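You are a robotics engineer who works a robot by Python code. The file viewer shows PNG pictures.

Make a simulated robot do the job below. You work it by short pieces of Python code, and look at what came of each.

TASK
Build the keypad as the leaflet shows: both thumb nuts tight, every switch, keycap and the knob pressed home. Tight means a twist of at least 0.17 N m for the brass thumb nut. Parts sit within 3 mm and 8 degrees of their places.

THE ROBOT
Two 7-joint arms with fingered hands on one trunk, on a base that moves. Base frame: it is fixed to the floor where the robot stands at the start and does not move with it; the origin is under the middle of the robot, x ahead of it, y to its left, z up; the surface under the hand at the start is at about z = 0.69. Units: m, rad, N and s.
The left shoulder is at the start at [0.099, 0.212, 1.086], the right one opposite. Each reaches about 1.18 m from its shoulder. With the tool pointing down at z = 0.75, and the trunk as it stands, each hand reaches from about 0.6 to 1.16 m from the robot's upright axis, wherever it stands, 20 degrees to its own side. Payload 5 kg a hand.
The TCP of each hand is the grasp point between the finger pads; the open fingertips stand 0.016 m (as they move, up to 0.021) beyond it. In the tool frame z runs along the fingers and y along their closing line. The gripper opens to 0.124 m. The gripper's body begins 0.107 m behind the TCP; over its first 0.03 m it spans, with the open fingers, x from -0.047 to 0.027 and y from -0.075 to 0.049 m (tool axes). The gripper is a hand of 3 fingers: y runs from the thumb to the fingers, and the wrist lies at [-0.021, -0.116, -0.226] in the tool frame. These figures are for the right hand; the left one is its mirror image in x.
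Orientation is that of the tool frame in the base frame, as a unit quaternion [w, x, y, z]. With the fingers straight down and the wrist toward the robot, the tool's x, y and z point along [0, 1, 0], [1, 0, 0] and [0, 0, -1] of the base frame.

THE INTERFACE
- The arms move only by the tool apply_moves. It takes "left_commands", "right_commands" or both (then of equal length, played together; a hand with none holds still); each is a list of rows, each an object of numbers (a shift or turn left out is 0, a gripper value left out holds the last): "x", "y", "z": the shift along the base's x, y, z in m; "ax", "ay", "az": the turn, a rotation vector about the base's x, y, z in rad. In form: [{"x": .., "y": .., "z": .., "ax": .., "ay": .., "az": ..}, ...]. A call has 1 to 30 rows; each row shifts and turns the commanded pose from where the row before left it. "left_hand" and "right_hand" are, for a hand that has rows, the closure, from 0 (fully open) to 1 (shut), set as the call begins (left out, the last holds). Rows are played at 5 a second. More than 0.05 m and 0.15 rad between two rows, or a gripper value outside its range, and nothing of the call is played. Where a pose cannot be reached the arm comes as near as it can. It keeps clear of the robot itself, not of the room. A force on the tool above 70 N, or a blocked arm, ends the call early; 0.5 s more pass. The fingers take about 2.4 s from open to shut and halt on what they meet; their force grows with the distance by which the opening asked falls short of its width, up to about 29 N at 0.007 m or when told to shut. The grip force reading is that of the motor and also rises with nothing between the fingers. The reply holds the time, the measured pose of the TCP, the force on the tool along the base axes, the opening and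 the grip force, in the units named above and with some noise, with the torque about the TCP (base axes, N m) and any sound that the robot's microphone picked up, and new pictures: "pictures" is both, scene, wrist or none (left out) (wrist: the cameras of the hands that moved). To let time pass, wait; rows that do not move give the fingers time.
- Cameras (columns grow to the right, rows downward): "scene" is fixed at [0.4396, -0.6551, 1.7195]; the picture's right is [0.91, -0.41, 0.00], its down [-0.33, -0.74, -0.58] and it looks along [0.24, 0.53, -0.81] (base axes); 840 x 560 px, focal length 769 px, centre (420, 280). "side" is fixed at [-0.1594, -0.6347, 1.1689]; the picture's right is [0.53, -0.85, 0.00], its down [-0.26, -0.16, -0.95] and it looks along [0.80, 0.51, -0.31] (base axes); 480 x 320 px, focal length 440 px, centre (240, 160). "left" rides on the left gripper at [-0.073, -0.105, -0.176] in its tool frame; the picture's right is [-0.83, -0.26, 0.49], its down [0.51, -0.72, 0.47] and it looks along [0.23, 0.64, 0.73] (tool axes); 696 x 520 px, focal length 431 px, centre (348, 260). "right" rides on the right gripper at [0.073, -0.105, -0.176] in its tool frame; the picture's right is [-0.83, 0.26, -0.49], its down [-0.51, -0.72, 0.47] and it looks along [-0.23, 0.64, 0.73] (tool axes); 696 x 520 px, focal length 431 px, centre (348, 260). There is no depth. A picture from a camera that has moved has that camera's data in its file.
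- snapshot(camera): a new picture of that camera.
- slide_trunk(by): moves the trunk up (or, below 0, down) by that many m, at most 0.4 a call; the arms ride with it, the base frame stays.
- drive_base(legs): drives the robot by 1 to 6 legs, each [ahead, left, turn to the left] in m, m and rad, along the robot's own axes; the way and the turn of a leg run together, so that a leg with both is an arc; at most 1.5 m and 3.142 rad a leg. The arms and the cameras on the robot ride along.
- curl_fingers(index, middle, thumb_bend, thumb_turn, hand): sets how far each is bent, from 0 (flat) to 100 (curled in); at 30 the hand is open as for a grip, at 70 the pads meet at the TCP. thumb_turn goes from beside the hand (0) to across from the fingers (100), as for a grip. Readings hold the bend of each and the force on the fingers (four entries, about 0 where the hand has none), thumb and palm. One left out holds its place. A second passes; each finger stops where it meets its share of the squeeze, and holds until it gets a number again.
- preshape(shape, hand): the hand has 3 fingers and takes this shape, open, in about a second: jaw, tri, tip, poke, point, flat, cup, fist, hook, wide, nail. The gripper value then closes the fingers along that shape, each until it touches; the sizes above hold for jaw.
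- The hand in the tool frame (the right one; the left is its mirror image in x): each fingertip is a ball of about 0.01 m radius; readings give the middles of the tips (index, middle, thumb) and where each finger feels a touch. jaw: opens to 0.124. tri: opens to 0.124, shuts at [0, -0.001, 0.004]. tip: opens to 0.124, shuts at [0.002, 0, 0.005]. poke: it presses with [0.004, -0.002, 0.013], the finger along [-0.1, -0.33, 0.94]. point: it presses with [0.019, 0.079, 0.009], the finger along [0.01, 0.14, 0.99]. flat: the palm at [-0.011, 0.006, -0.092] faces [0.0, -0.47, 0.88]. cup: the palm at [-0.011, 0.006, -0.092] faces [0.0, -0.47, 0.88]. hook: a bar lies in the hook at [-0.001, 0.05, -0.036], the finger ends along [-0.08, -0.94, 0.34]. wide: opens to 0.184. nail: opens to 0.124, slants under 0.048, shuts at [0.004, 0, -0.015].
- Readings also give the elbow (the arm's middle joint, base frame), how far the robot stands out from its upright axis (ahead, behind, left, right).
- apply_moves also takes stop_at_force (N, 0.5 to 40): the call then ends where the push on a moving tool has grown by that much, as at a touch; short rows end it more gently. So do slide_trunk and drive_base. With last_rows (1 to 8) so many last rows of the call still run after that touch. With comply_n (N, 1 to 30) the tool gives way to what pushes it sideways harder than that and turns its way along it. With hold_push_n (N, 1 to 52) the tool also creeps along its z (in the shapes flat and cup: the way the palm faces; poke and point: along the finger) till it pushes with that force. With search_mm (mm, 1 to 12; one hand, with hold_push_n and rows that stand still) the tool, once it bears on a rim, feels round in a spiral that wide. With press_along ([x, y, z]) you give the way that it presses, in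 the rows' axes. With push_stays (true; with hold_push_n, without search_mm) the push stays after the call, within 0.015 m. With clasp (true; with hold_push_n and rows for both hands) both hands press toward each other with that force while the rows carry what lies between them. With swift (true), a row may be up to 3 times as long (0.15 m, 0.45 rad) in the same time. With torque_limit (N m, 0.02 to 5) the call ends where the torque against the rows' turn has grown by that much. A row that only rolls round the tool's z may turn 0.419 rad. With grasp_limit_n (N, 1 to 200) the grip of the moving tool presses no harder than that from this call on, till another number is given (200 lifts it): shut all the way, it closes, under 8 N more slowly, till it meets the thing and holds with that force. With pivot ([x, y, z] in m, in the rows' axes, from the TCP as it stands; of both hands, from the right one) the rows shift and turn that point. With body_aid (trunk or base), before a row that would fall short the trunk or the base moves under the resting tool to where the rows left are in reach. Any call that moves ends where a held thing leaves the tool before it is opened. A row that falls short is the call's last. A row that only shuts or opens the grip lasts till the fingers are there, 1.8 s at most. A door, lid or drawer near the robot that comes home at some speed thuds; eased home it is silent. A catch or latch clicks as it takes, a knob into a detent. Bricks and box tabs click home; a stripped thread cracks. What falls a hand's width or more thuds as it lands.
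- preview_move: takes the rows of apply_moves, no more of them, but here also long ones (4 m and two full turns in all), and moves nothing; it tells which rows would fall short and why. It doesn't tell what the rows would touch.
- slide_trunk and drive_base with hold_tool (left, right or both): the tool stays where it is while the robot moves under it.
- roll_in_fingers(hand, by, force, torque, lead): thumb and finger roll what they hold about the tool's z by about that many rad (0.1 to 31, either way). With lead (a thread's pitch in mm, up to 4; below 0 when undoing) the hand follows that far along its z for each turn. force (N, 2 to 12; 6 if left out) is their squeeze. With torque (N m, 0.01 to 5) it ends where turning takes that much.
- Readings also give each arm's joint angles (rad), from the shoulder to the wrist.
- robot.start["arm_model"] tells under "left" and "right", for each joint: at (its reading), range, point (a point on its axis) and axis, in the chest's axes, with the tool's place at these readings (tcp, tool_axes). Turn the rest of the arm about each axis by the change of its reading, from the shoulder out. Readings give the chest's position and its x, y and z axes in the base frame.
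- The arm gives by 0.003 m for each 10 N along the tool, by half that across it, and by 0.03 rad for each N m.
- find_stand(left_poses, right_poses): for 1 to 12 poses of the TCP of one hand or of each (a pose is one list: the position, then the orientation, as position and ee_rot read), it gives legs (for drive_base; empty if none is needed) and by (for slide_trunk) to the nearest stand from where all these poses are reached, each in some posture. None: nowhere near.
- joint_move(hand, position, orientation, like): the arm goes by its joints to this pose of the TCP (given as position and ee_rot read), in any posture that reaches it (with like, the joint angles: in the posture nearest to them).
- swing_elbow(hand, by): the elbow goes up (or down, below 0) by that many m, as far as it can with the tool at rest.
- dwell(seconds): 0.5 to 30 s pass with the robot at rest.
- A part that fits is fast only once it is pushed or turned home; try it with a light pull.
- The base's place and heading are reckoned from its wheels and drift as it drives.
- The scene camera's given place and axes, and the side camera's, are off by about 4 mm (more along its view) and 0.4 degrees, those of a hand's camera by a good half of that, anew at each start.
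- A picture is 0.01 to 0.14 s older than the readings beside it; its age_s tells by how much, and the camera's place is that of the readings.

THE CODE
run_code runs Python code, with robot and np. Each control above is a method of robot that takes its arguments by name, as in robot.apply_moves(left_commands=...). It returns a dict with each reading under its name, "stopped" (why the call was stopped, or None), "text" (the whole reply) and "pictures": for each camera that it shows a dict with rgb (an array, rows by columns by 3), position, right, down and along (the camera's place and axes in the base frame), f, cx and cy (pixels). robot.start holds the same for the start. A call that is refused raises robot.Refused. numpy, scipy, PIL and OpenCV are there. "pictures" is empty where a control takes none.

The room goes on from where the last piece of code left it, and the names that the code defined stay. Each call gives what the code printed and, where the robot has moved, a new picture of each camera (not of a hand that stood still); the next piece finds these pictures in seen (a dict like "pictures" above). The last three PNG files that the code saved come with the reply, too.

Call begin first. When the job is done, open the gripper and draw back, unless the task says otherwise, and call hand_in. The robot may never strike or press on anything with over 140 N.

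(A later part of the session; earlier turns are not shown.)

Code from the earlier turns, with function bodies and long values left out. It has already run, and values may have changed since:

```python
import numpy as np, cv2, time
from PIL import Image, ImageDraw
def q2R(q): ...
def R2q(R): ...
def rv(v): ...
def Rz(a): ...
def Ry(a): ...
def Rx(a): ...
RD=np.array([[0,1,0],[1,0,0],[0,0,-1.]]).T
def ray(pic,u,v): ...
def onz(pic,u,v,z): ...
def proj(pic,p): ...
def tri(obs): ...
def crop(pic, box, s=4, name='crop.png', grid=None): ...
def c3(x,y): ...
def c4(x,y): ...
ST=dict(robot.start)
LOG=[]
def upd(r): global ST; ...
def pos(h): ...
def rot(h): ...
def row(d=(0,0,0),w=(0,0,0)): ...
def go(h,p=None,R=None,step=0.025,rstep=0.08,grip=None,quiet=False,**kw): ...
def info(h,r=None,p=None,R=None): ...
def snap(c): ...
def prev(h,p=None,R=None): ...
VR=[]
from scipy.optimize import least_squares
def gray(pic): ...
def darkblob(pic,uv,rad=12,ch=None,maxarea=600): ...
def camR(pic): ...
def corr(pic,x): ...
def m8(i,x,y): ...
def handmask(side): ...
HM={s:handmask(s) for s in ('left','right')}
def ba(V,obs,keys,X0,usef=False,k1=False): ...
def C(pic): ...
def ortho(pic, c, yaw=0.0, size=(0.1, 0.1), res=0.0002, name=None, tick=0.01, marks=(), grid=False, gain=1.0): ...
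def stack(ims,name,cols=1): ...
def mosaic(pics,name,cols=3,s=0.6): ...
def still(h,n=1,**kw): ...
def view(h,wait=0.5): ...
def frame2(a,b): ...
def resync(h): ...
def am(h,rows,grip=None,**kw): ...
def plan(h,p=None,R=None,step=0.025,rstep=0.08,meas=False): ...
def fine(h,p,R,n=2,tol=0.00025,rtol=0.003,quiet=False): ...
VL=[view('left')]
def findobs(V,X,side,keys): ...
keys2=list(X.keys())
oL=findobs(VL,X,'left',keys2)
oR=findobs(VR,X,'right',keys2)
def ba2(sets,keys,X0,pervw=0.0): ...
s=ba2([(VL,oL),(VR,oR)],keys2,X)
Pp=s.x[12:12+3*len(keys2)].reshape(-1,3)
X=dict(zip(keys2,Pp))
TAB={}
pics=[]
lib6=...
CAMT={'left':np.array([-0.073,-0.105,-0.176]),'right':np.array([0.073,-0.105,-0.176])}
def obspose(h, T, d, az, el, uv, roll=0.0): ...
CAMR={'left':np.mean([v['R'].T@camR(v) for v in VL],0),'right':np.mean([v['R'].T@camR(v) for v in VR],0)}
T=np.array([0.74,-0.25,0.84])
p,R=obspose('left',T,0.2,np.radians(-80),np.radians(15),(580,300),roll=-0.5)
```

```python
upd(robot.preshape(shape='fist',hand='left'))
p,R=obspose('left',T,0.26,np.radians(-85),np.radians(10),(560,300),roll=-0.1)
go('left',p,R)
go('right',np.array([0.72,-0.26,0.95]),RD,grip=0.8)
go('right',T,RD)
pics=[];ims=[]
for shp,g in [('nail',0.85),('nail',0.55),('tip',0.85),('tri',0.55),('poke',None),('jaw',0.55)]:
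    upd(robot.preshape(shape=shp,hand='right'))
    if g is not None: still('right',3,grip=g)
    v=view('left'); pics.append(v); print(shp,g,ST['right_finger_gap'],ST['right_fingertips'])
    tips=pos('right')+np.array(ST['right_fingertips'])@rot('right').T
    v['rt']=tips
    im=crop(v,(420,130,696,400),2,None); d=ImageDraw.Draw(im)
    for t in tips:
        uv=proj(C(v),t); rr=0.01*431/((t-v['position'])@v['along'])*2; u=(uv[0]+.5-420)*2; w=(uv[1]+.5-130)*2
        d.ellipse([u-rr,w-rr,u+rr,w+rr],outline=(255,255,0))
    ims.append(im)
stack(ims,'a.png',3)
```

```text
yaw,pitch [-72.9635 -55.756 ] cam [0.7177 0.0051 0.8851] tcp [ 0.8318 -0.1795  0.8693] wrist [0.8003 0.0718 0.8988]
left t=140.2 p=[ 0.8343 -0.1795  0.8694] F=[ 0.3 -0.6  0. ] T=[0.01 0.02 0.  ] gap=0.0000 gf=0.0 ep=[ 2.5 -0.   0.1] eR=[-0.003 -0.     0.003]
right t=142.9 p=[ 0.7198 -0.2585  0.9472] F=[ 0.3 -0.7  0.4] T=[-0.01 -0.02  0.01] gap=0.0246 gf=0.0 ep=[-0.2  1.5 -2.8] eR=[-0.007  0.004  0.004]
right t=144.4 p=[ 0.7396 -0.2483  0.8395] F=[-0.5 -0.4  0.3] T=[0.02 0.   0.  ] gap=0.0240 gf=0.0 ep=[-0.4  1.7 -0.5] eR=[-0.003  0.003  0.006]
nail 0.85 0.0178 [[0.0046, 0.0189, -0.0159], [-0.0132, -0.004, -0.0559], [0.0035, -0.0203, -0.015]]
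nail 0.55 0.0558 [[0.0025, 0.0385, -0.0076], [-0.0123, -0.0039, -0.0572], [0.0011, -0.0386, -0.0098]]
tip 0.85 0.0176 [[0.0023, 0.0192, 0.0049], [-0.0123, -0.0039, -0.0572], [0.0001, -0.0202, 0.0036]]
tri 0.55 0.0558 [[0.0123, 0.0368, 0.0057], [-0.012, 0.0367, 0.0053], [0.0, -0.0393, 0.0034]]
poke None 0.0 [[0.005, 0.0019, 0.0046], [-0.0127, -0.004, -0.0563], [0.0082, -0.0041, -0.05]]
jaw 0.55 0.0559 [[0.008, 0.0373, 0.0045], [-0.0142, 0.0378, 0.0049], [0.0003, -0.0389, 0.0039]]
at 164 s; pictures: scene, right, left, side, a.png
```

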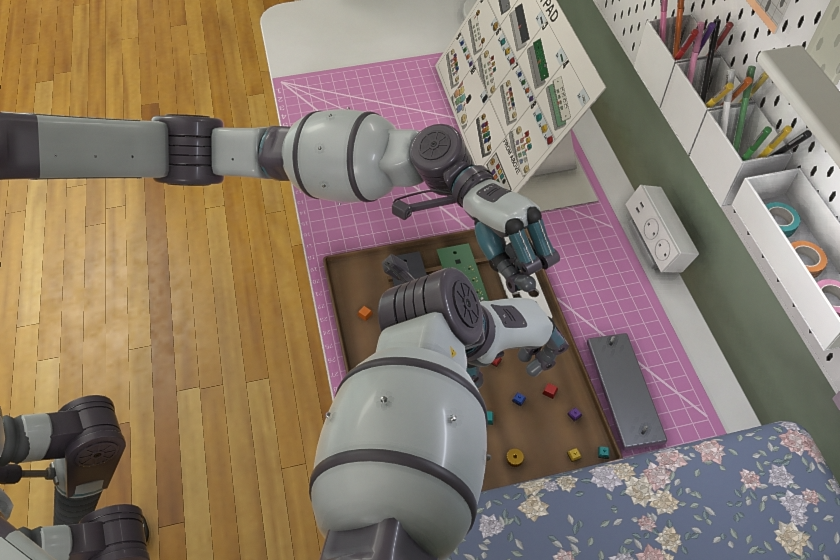

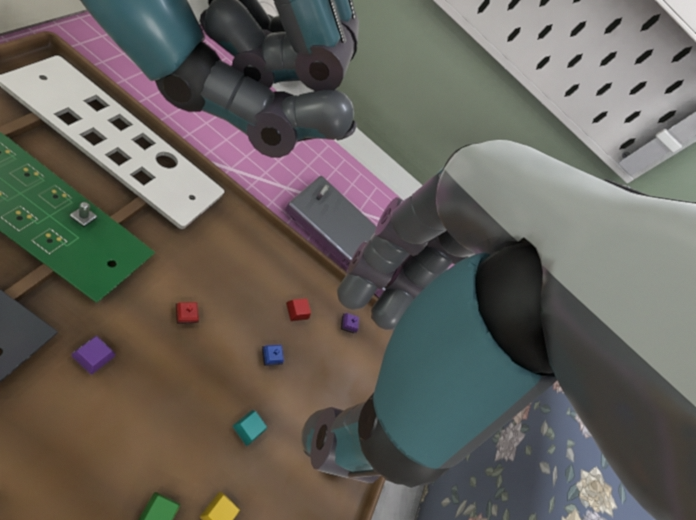

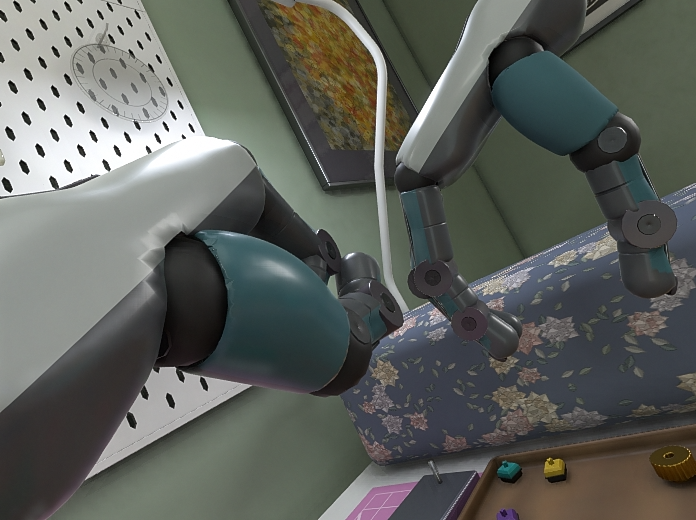

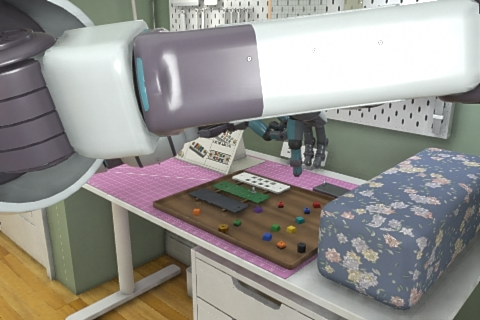

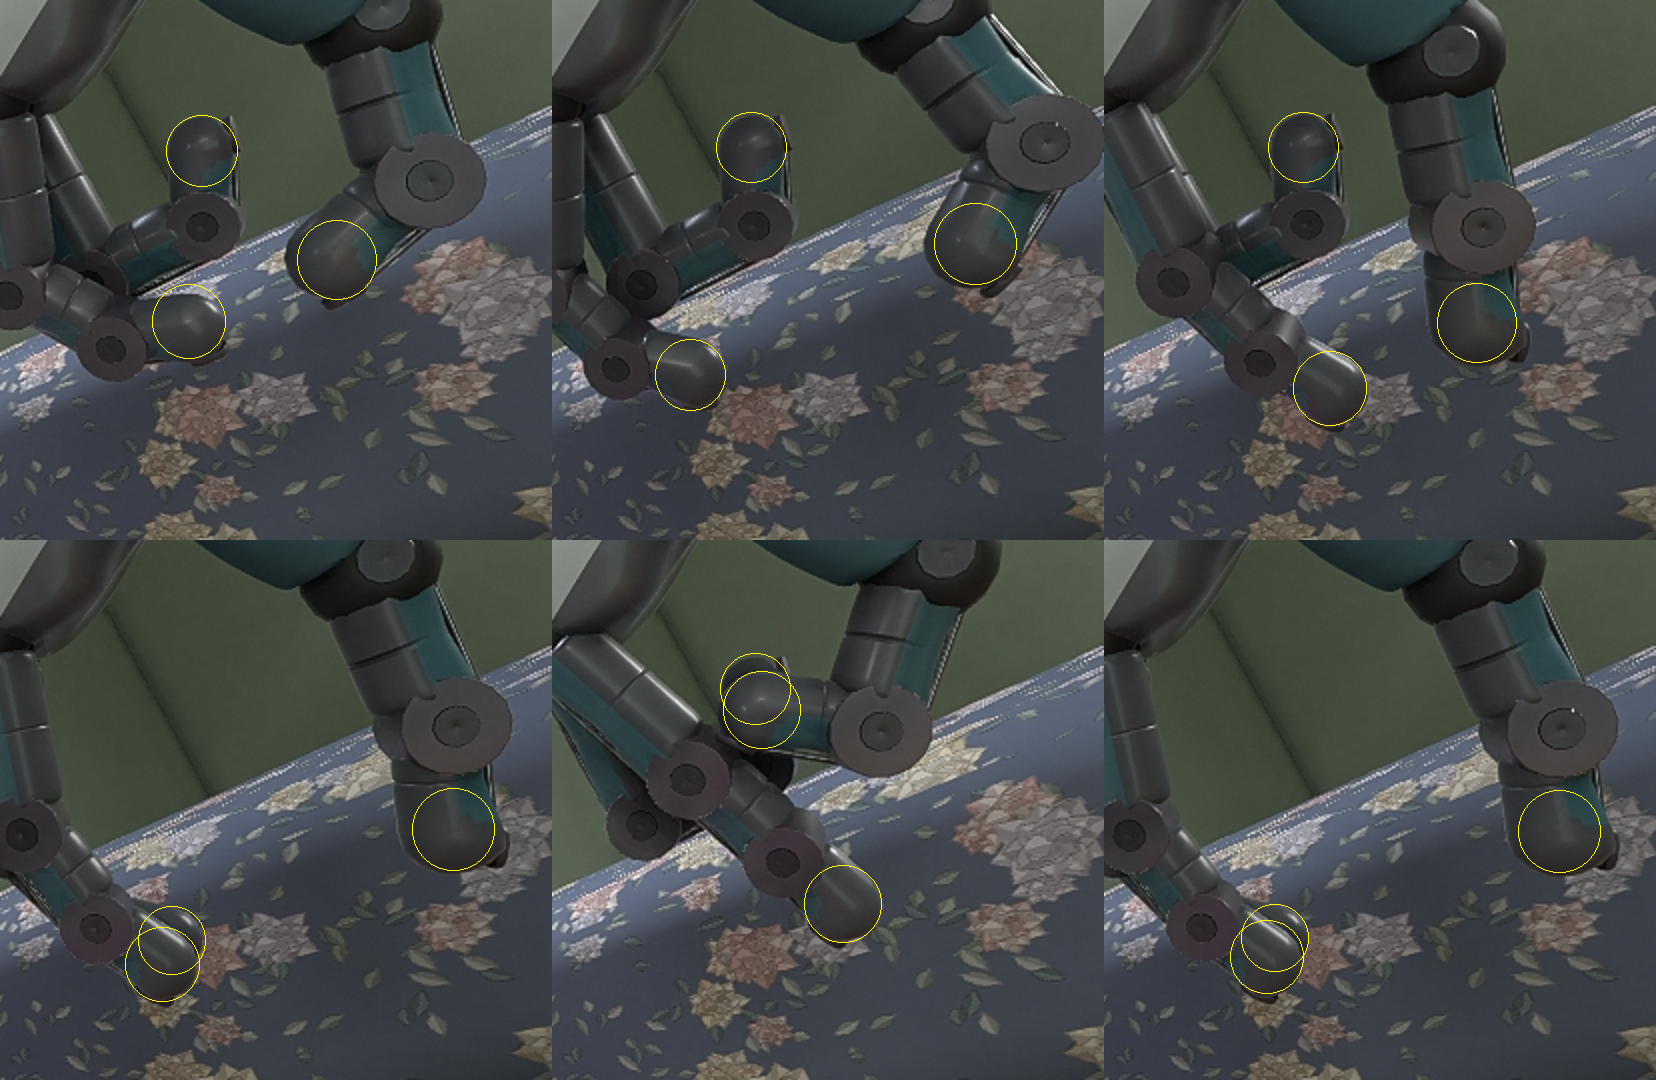

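```python
go('right',np.array([0.70,-0.30,0.95]),RD)
go('right',np.array([0.64,-0.50,0.96]),RD)
BC=np.array([0.935,-0.29,0.712])
VB=[]
for (Tt,d,az,el,uv,roll) in [(BC,0.26,-60,35,(560,330),0),(BC+[0,0,0],0.23,-30,30,(560,300),0),(BC+[-0.04,-0.04,0],0.20,-30,32,(560,330),0.1)]:
    p,R=obspose('left',Tt,d,np.radians(az),np.radians(el),uv,roll=roll)
    prev('left',p,R)
```

```text
right t=166.2 p=[ 0.7012 -0.3001  0.947 ] F=[ 0.7 -0.5  0.4] T=[ 0.01 -0.01  0.01] gap=0.0559 gf=0.0 ep=[ 1.2 -0.1 -3. ] eR=[-0.003  0.     0.006]
right t=168.6 p=[ 0.6372 -0.4972  0.9571] F=[0.2 0.2 0. ] T=[-0.06 -0.01 -0.01] gap=0.0559 gf=0.1 ep=[-2.8  2.8 -2.9] eR=[-0.001  0.001  0.006]
yaw,pitch [-54.1873 -34.2333] cam [ 0.8285 -0.1056  0.8611] tcp [ 0.9964 -0.2135  0.7747] wrist [ 0.883  -0.0204  0.8963]
every row is in reach
left fingertips at the last pose, as now bent (base frame): [[0.966, -0.182, 0.83], [0.983, -0.168, 0.828], [0.978, -0.232, 0.806]]
yaw,pitch [-22.3626 -36.1311] cam [ 0.7625 -0.1904  0.827 ] tcp [ 0.9647 -0.1946  0.7468] wrist [ 0.7628 -0.0889  0.8609]
every row is in reach
left fingertips at the last pose, as now bent (base frame): [[0.921, -0.185, 0.801], [0.928, -0.164, 0.799], [0.959, -0.221, 0.778]]
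yaw,pitch [-30.7138 -37.4433] cam [ 0.7481 -0.2452  0.818 ] tcp [ 0.9536 -0.2623  0.7486] wrist [ 0.7549 -0.1463  0.8582]
every row is in reach
left fingertips at the last pose, as now bent (base frame): [[0.907, -0.251, 0.801], [0.917, -0.231, 0.801], [0.943, -0.289, 0.778]]
at 169 s; pictures: scene, right, side
```

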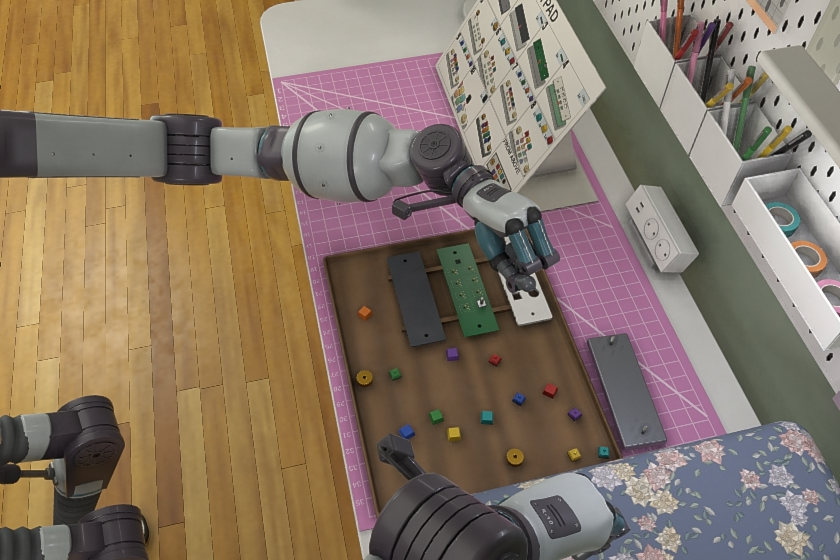

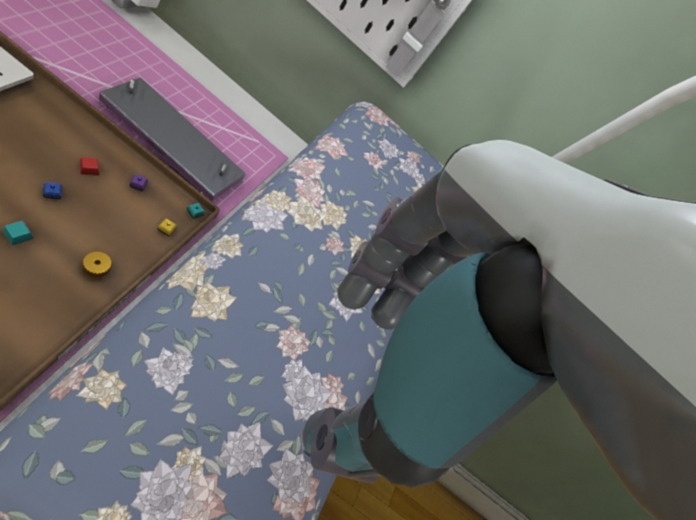

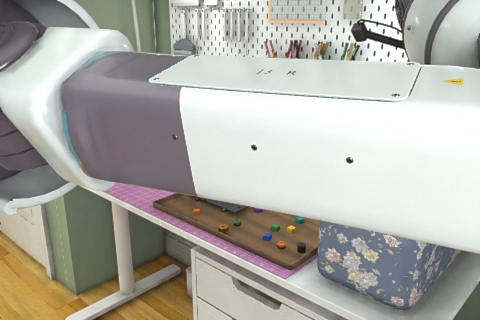

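```python
for (Tt,d,az,el,uv,roll) in [(BC,0.26,-60,35,(560,330),0),(BC+[0,0,0.015],0.23,-30,30,(560,300),0),(BC+[-0.04,-0.04,0.025],0.20,-30,32,(560,300),0.1)]:
    p,R=obspose('left',Tt,d,np.radians(az),np.radians(el),uv,roll=roll)
    r=go('left',p,R,step=0.015)
    if r['stopped']: break
    VB.append(view('left'))
for i,v in enumerate(VB): crop(v,(400,130,696,520),3.5,'v%d.png'%i)
```

```text
yaw,pitch [-54.1873 -34.2333] cam [ 0.8285 -0.1056  0.8611] tcp [ 0.9964 -0.2135  0.7747] wrist [ 0.883  -0.0204  0.8963]
left t=171.6 p=[ 0.9972 -0.2138  0.7752] F=[ 0.  -0.4 -0.1] T=[-0.06 -0.02 -0.01] gap=0.0000 gf=0.0 ep=[ 0.8 -0.3  0.5] eR=[ 0.002 -0.002  0.003]
yaw,pitch [-22.3626 -36.1311] cam [ 0.7625 -0.1904  0.842 ] tcp [ 0.9647 -0.1946  0.7618] wrist [ 0.7628 -0.0889  0.8759]
left t=174.2 p=[ 0.9674 -0.1938  0.7621] F=[-0.3 -0.4 -0.1] T=[ 0.02 -0.01  0.01] gap=0.0000 gf=0.2 ep=[2.7 0.8 0.3] eR=[ 0.002 -0.001  0.003]
yaw,pitch [-28.3999 -34.5023] cam [ 0.7481 -0.2452  0.843 ] tcp [ 0.9508 -0.2522  0.7641] wrist [ 0.7528 -0.1471  0.8855]
left t=176.0 p=[ 0.9526 -0.2535  0.766 ] F=[-1.2  0.6 -0.4] T=[0.   0.01 0.  ] gap=0.0000 gf=0.0 ep=[ 1.8 -1.3  1.9] eR=[ 0.005 -0.002  0.004]
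at 176 s; pictures: scene, left, side, v0.png, v1.png, v2.png
```

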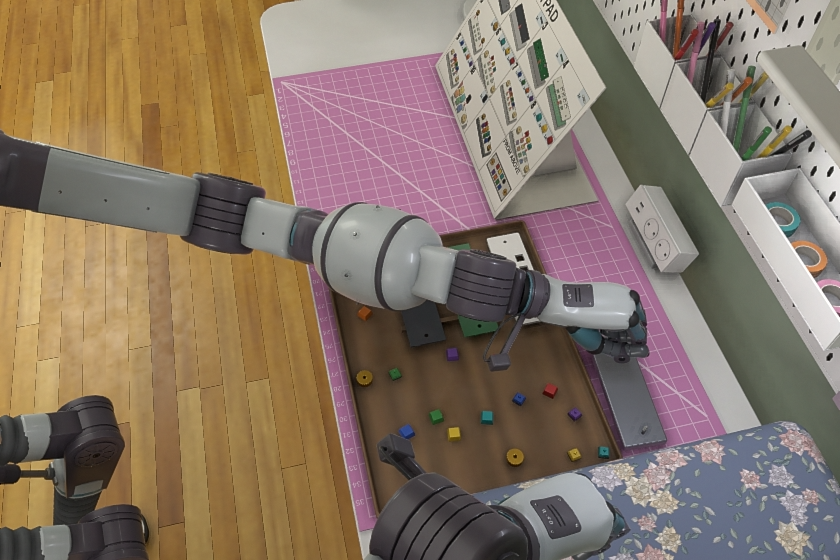

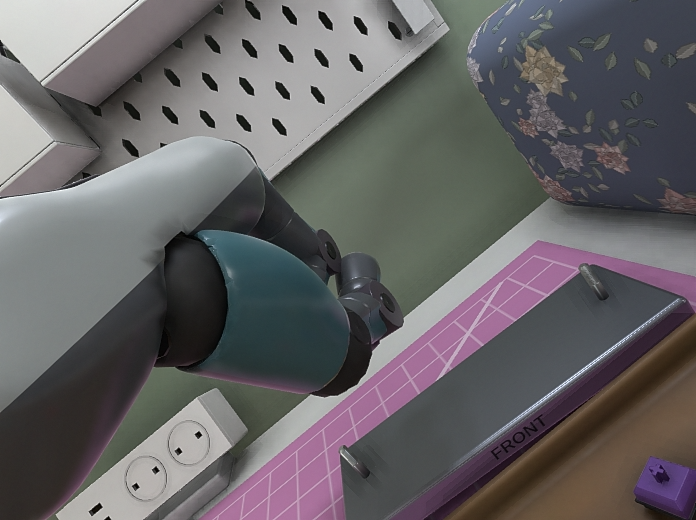

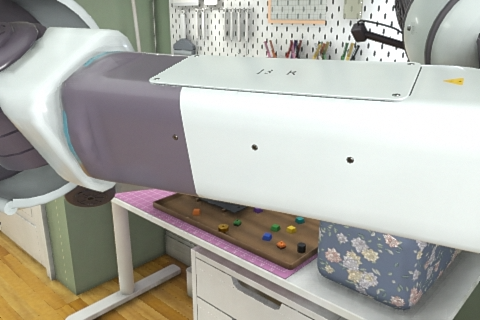

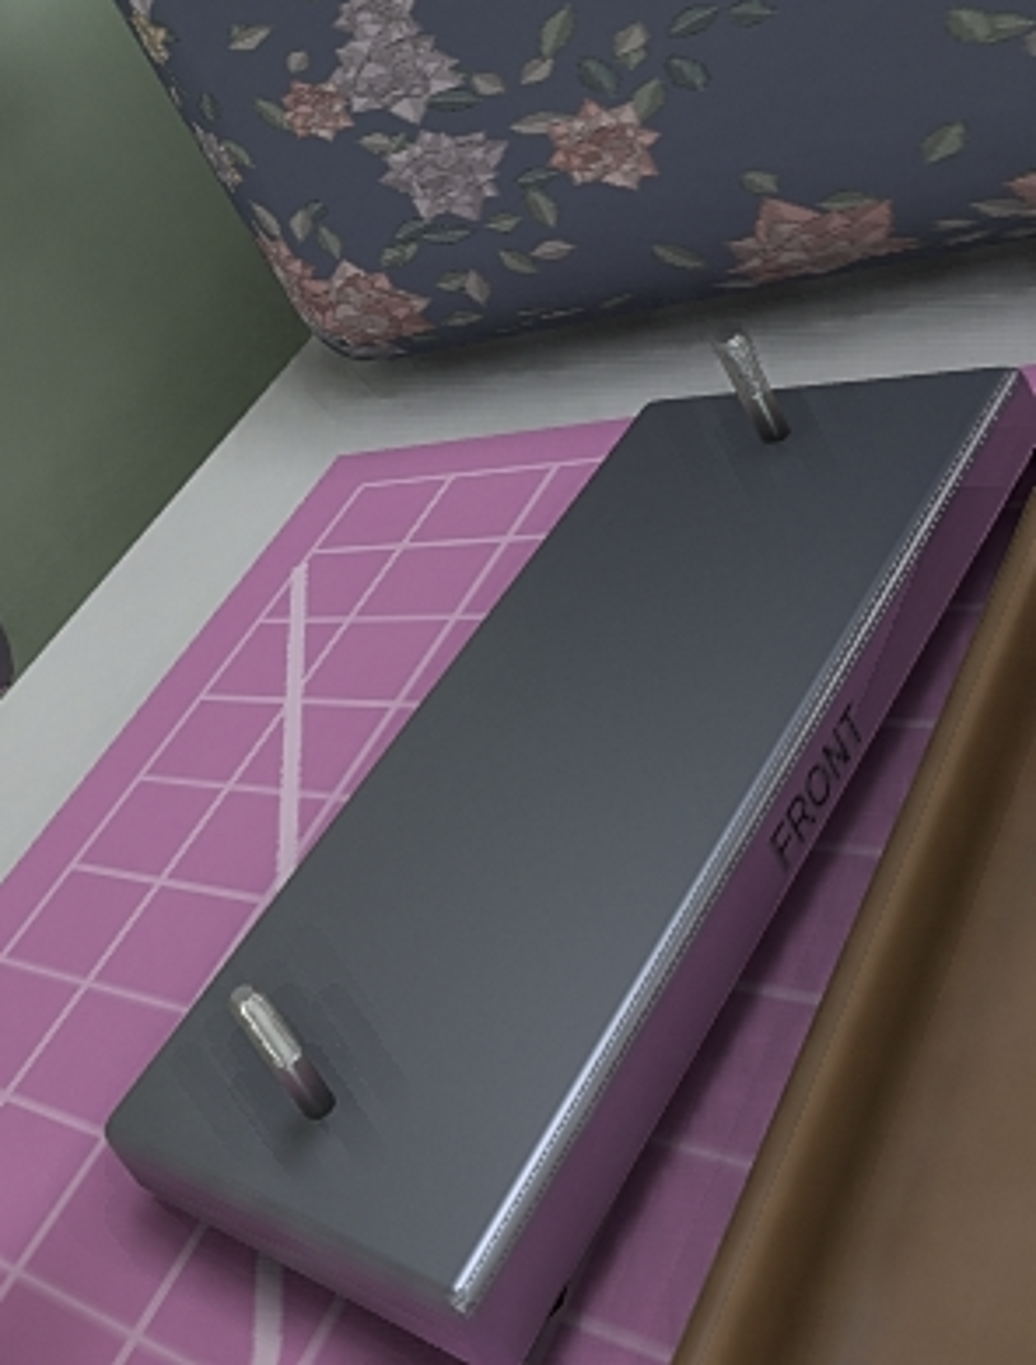

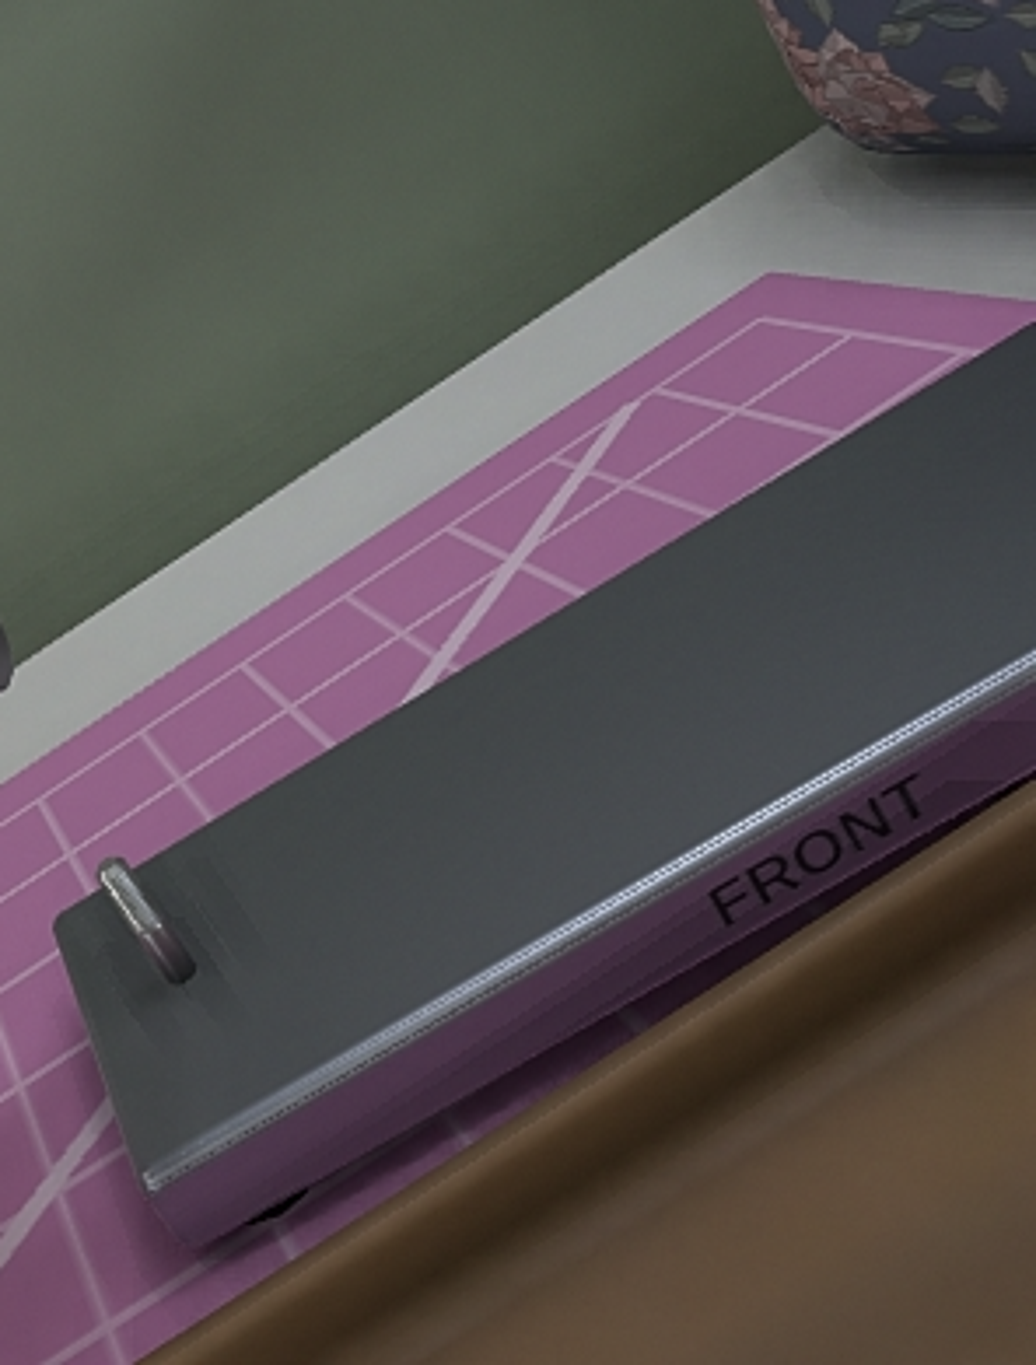

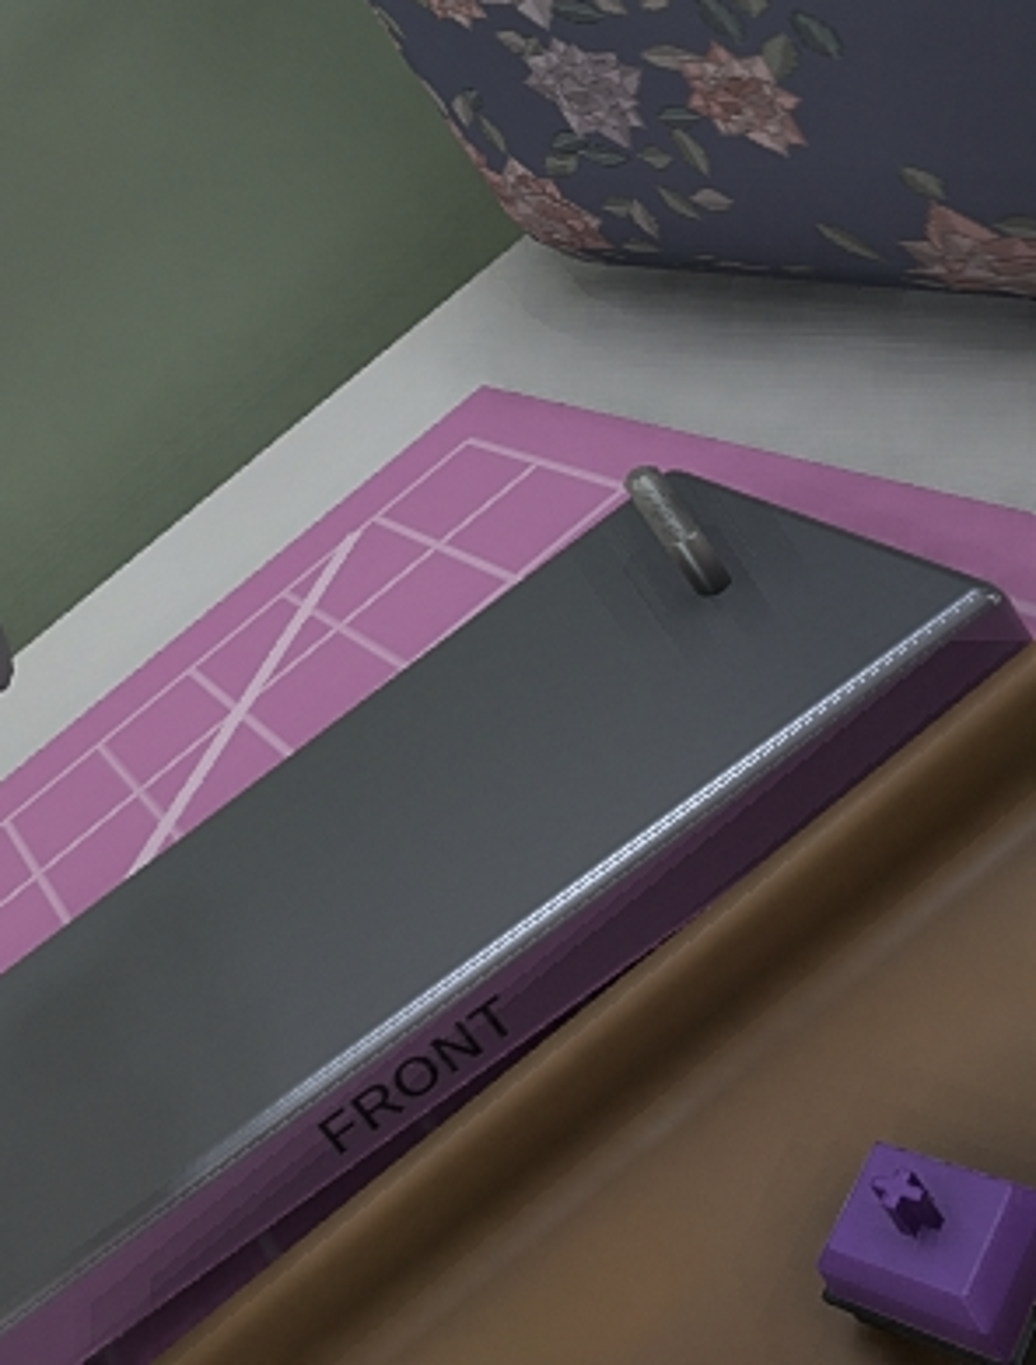

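```python
def cz(x,y,o=(400,130),s=3.5): return (o[0]+(x+.5)/s-.5,o[1]+(y+.5)/s-.5)
B=[C(v) for v in VB]
for n,l in {'Lb':[(0,316,1105),(1,180,970)],'Lt':[(0,245,995),(1,113,866)],'Rb':[(0,776,433),(2,714,583)],'Rt':[(0,731,338),(2,644,476)],'mat':[(0,361,487),(1,762,319),(2,470,440)]}.items():
    p,e=tri([(B[i],*cz(x,y)) for i,x,y in l]); print(n,p,np.round(e,1).tolist())
def overlay(pic,box,s,polys=(),pts=(),name=None,gain=1.0):
    a=np.clip(np.asarray(pic['rgb']).astype(float)*gain,0,255).astype(np.uint8)
    im=crop(a,box,s,None); d=ImageDraw.Draw(im)
    f=lambda P:[((u+.5-box[0])*s-.5,(v+.5-box[1])*s-.5) for u,v in np.atleast_2d(proj(pic,P))]
    for P in polys: d.line(f(P),fill=(255,255,0))
    for P in pts:
        (u,v),=f(P); d.line([(u-4,v),(u+4,v)],fill=(255,0,255)); d.line([(u,v-4),(u,v+4)],fill=(255,0,255))
    if name: im.save(name)
    return im
def around(pic,P,r=30):
    u,v=np.round(proj(pic,P)).astype(int); return (u-r,v-r,u+r,v+r)
# purple switch in all the views
sw=np.array([0.8355,-0.283,0.71])
sw=onz(B[2],*cz(897,1188),0.714); print(sw)
ims=[]
for v in [VB[0],VB[2],VL[4],VL[5],VL[6],pics[0]]:
    c=C(v); ims.append(overlay(c,around(c,sw-[0,0,0.005],36),7,pts=[sw])); print(around(c,sw-[0,0,0.005],36))
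stack(ims,'a.png',3)
```

```text
Lb [ 0.955  -0.2195  0.7075] [[-0.4, -0.7], [0.1, 0.7]]
Lt [ 0.9549 -0.2201  0.7274] [[-0.2, -0.3], [0.0, 0.3]]
Rb [ 0.9165 -0.362   0.7081] [[-0.0, -0.0], [0.0, 0.1]]
Rt [ 0.9161 -0.362   0.7283] [[0.0, 0.0], [-0.0, -0.1]]
mat [ 1.0194 -0.4044  0.6915] [[0.0, -0.5], [-0.8, 0.6], [0.5, -0.1]]
[ 0.8437 -0.2942  0.714 ]
(np.int64(770), np.int64(272), np.int64(842), np.int64(344))
(np.int64(628), np.int64(444), np.int64(700), np.int64(516))
(np.int64(545), np.int64(131), np.int64(617), np.int64(203))
(np.int64(475), np.int64(290), np.int64(547), np.int64(362))
(np.int64(376), np.int64(152), np.int64(448), np.int64(224))
(np.int64(471), np.int64(479), np.int64(543), np.int64(551))
at 176 s; pictures: a.png
```

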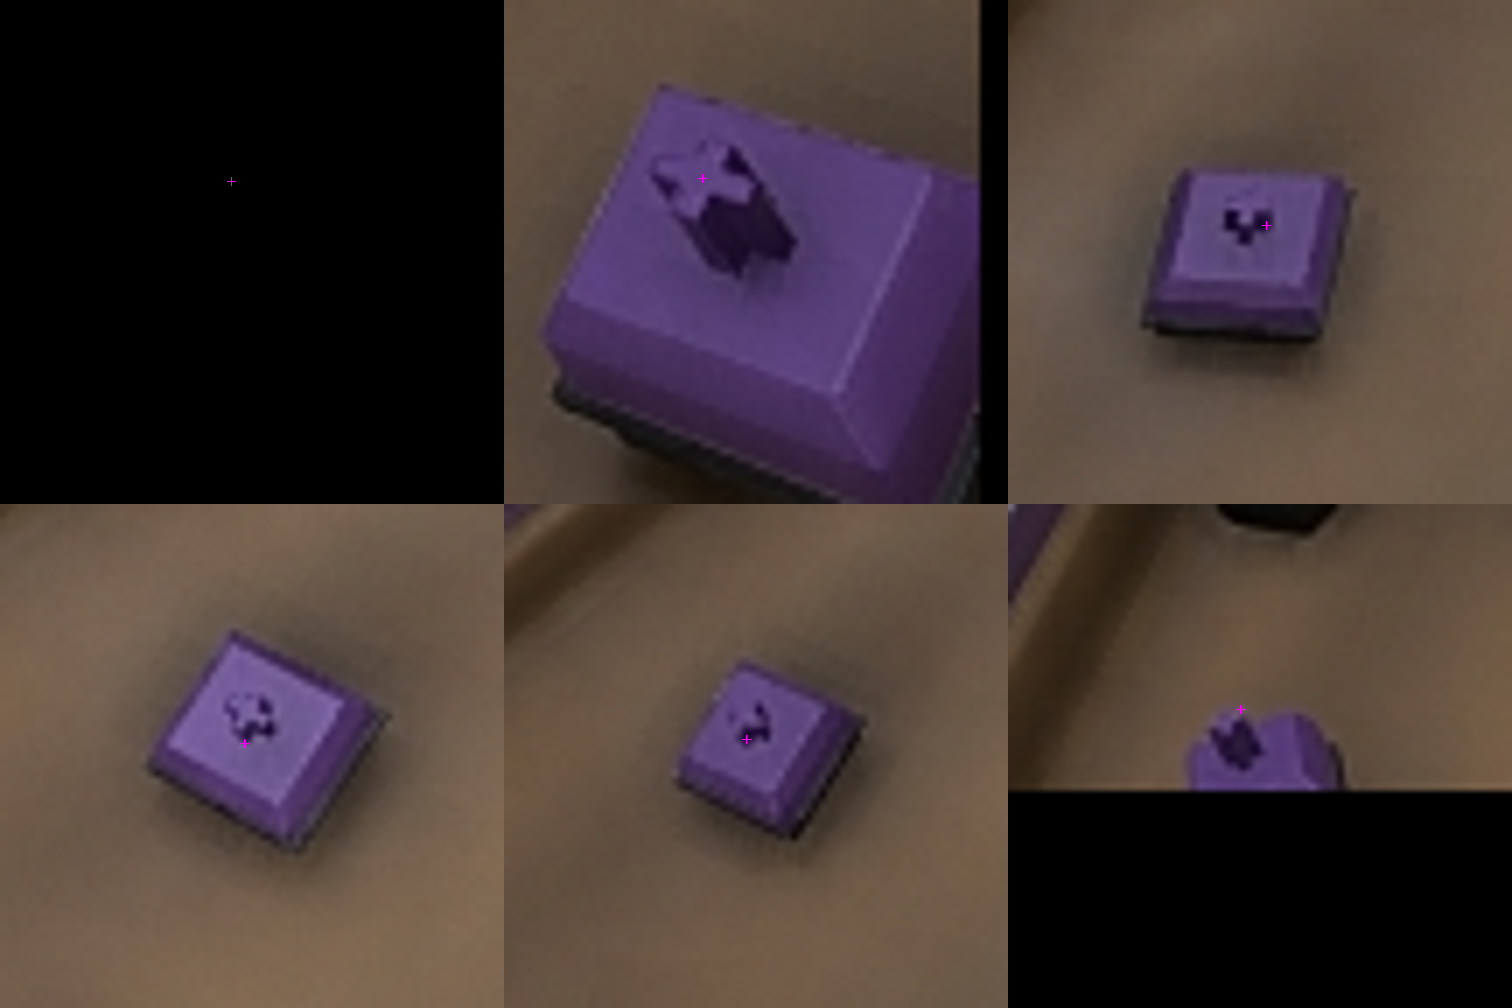

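```python
STUD={'L':np.array([0.955,-0.2195,0.7078]),'R':np.array([0.9163,-0.362,0.7078])}
BC,BY=frame2(STUD['L'],STUD['R']); print(BC,np.degrees(BY))
FC,FY=frame2(X['fo1'],X['fo2']); print(FC,np.degrees(FY))
go('left',np.array([0.88,-0.15,0.85]),None)
p,R=obspose('left',FC,0.30,np.radians(-90),np.radians(25),(560,330),roll=0)
prev('left',p+[0,0,0.06],R)
go('left',p+[0,0,0.06],R); go('left',p,R)
upd(robot.preshape(shape='tri',hand='right'))
Rf=Rz(FY)@RD
go('right',np.array([0.68,-0.28,0.95]),Rf,grip=0.49)
go('right',np.array([FC[0],FC[1],0.80]),Rf)
go('right',np.array([FC[0],FC[1],0.74]),Rf); fine('right',np.array([FC[0],FC[1],0.74]),Rf)
vr=view('right'); vl=view('left')
print(ST['right_fingertips'],ST['right_joint angles'])
stack([ortho(C(v),FC,FY,(0.22,0.10),0.0002,grid=True) for v in (vr,vl)],'a.png')
```

```text
[ 0.9356 -0.2908  0.7078] -15.193861656355315
[ 0.7172 -0.0174  0.7088] -10.562538666193007
left t=178.3 p=[ 0.8837 -0.149   0.8518] F=[-0.6 -0.3  0.5] T=[ 0.04  0.01 -0.02] gap=0.0000 gf=0.1 ep=[3.7 1.  1.8]
yaw,pitch [-84.7479 -44.2797] cam [0.7172 0.2545 0.8355] tcp [0.808  0.064  0.7829] wrist [0.8069 0.3057 0.8637]
every row is in reach
left fingertips at the last pose, as now bent (base frame): [[0.797, 0.117, 0.89], [0.819, 0.12, 0.888], [0.783, 0.064, 0.874]]
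left t=181.6 p=[0.8096 0.0667 0.8441] F=[-0.5 -0.2 -0.5] T=[ 0.01 -0.03 -0.02] gap=0.0000 gf=0.2 ep=[1.6 2.7 1.2] eR=[-0.007 -0.002  0.006]
left t=182.6 p=[0.8106 0.0663 0.7834] F=[ 0.1 -0.2 -1.2] T=[-0.01 -0.02 -0.02] gap=0.0000 gf=0.1 ep=[2.6 2.3 0.5] eR=[-0.007 -0.001  0.008]
right t=185.7 p=[ 0.6805 -0.2764  0.9459] F=[ 0.4 -0.2  0.1] T=[-0.01 -0.03 -0.01] gap=0.0621 gf=0.0 ep=[ 0.5  3.6 -4.1] eR=[-0.005  0.003  0.   ]
right t=189.5 p=[ 0.7165 -0.0175  0.7979] F=[0.3 0.2 0.6] T=[ 0.   -0.03 -0.02] gap=0.0620 gf=0.1 ep=[-0.7 -0.1 -2.1] eR=[-0.005  0.003  0.003]
right t=191.1 p=[ 0.7168 -0.0184  0.7378] F=[-0.5  0.3 -0.8] T=[0.01 0.02 0.  ] gap=0.0620 gf=0.1 ep=[-0.4 -1.  -2.2] eR=[-0.005  0.003  0.003]
right t=193.8 p=[ 0.7183 -0.0158  0.7393] F=[ 0.6  0.7 -0.4] T=[-0.01  0.    0.  ] gap=0.0620 gf=0.1 ep=[ 1.1  1.6 -0.7] eR=[ 0.003 -0.    -0.005]
[[0.0115, 0.0404, 0.0048], [-0.0121, 0.0422, 0.0037], [0.0003, -0.0416, 0.0036]] [-1.063, 2.56, 1.428, 2.014, 0.744, -1.496, 1.717]
at 195 s; pictures: scene, right, left, side, a.png
```

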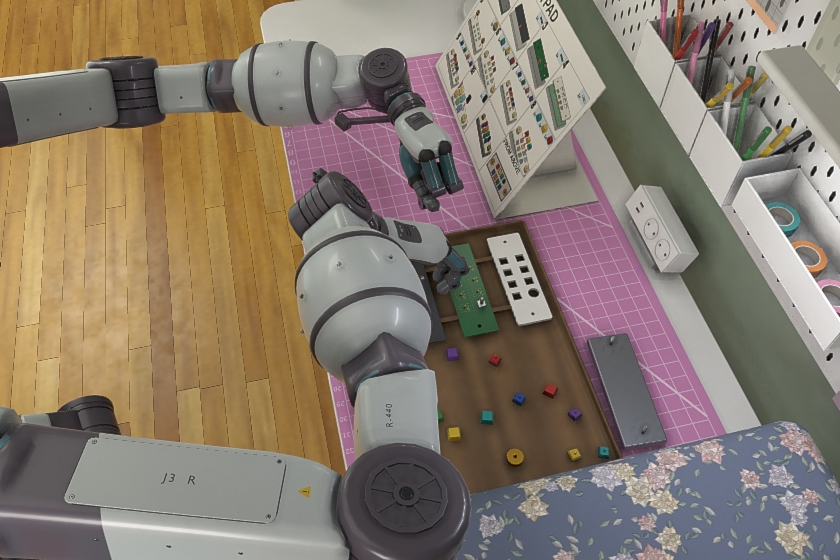

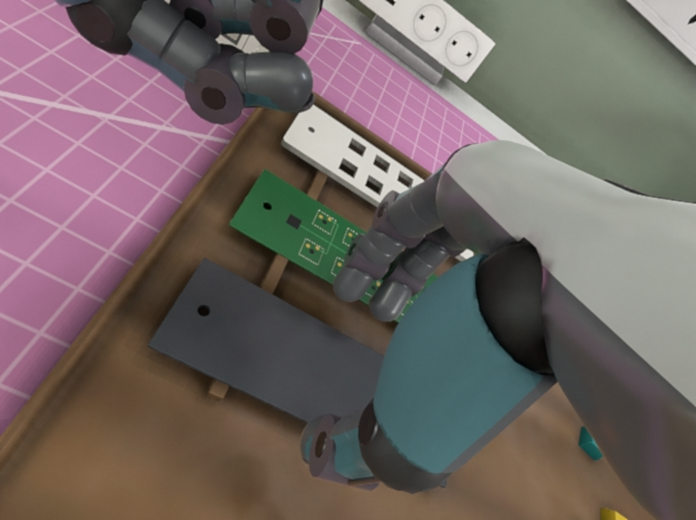

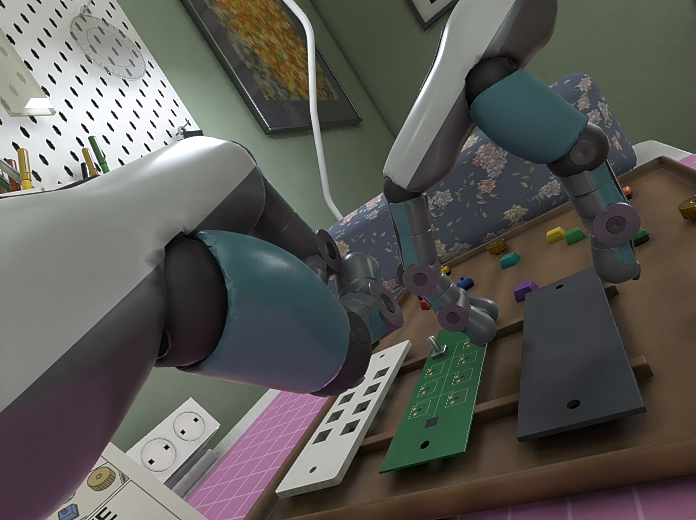

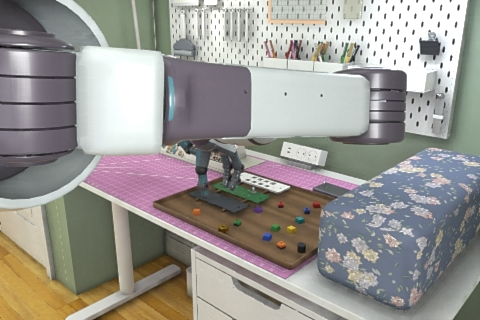

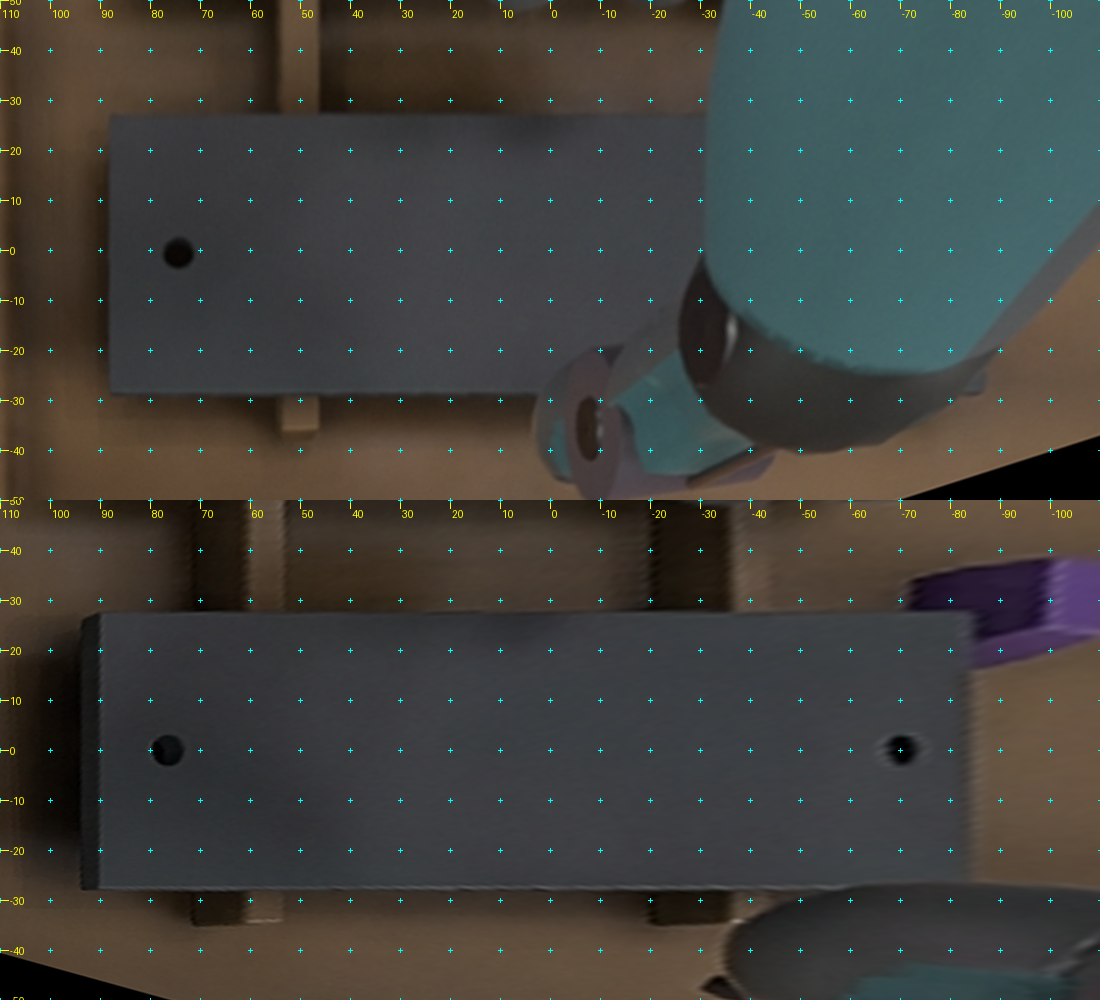

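```python
print(ST['right_elbow'],ST['right_joint angles'])
for l in LOG[-7:]: print(l.get('right_position'),l.get('right_ee_rot'),l.get('right_joint angles'),l.get('chest position'))
go('right',np.array([FC[0],FC[1]-0.05,0.82]),Rf)
for i in range(2):
    r=upd(robot.swing_elbow(hand='right',by=-0.13)); print(r['stopped'],ST['right_elbow'],ST['right_joint angles'],pos('right'))
print(r['text'][:300])
```

```text
[0.5146, -0.4419, 1.0311] [-1.063, 2.56, 1.428, 2.014, 0.744, -1.496, 1.717]
[0.7168, -0.0185, 0.7377] [0.001, 0.768, 0.64, -0.003] [-1.033, 2.562, 1.388, 2.016, 0.756, -1.475, 1.726] [0.0827, 0.0008, 1.1019]
[0.7157, -0.0179, 0.7397] [0.0, 0.769, 0.64, 0.001] [-1.031, 2.56, 1.389, 2.019, 0.754, -1.473, 1.733] [0.0826, 0.0009, 1.1019]
[0.7157, -0.0179, 0.7395] [0.0, 0.769, 0.64, 0.001] [-1.031, 2.56, 1.389, 2.019, 0.754, -1.473, 1.733] [0.0827, 0.0008, 1.1019]
[0.7175, -0.017, 0.7395] [-0.001, 0.771, 0.637, 0.001] [-1.063, 2.56, 1.428, 2.012, 0.744, -1.496, 1.716] [0.0825, 0.0008, 1.1017]
[0.7183, -0.0158, 0.7393] [-0.001, 0.771, 0.637, 0.001] [-1.063, 2.56, 1.428, 2.014, 0.744, -1.496, 1.717] [0.0827, 0.0008, 1.1015]
[0.7184, -0.0158, 0.7393] [-0.001, 0.771, 0.637, 0.001] [-1.063, 2.56, 1.428, 2.014, 0.744, -1.496, 1.717] [0.0827, 0.0008, 1.1015]
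[0.7184, -0.0158, 0.7392] [-0.001, 0.771, 0.637, 0.001] [-1.063, 2.56, 1.428, 2.014, 0.744, -1.496, 1.717] [0.0827, 0.0008, 1.1015]
right t=196.0 p=[ 0.7149 -0.0718  0.8205] F=[ 0.2 -0.1  1.2] T=[-0.03  0.   -0.01] gap=0.0620 gf=0.1 ep=[-2.3 -4.4  0.5] eR=[-0.003 -0.003  0.005]
None [0.4792, -0.4937, 1.0131] [-1.155, 2.435, 1.717, 2.1, 0.785, -1.634, 1.504] [ 0.7154 -0.0719  0.8206]
None [0.4792, -0.4937, 1.0131] [-1.154, 2.435, 1.717, 2.1, 0.785, -1.634, 1.504] [ 0.7154 -0.0719  0.8206]
time_s: 198.0
left_position: [0.8097, 0.0667, 0.7832]
left_ee_rot: [0.379, 0.924, 0.045, 0.019]
left_wrist_force: [-0.1, -0.2, 0.2]
left_ft_torque: [0.02, 0.0, 0.0]
left_finger_gap: 0.0
left_grasp_force: 0.0
left_shape: fist
left_bend: [100.0, 100.0, 84.0, 83.0]
left_finger forces: [0.0, 0.1, 0.1, 0
at 198 s; pictures: scene, right, side
```

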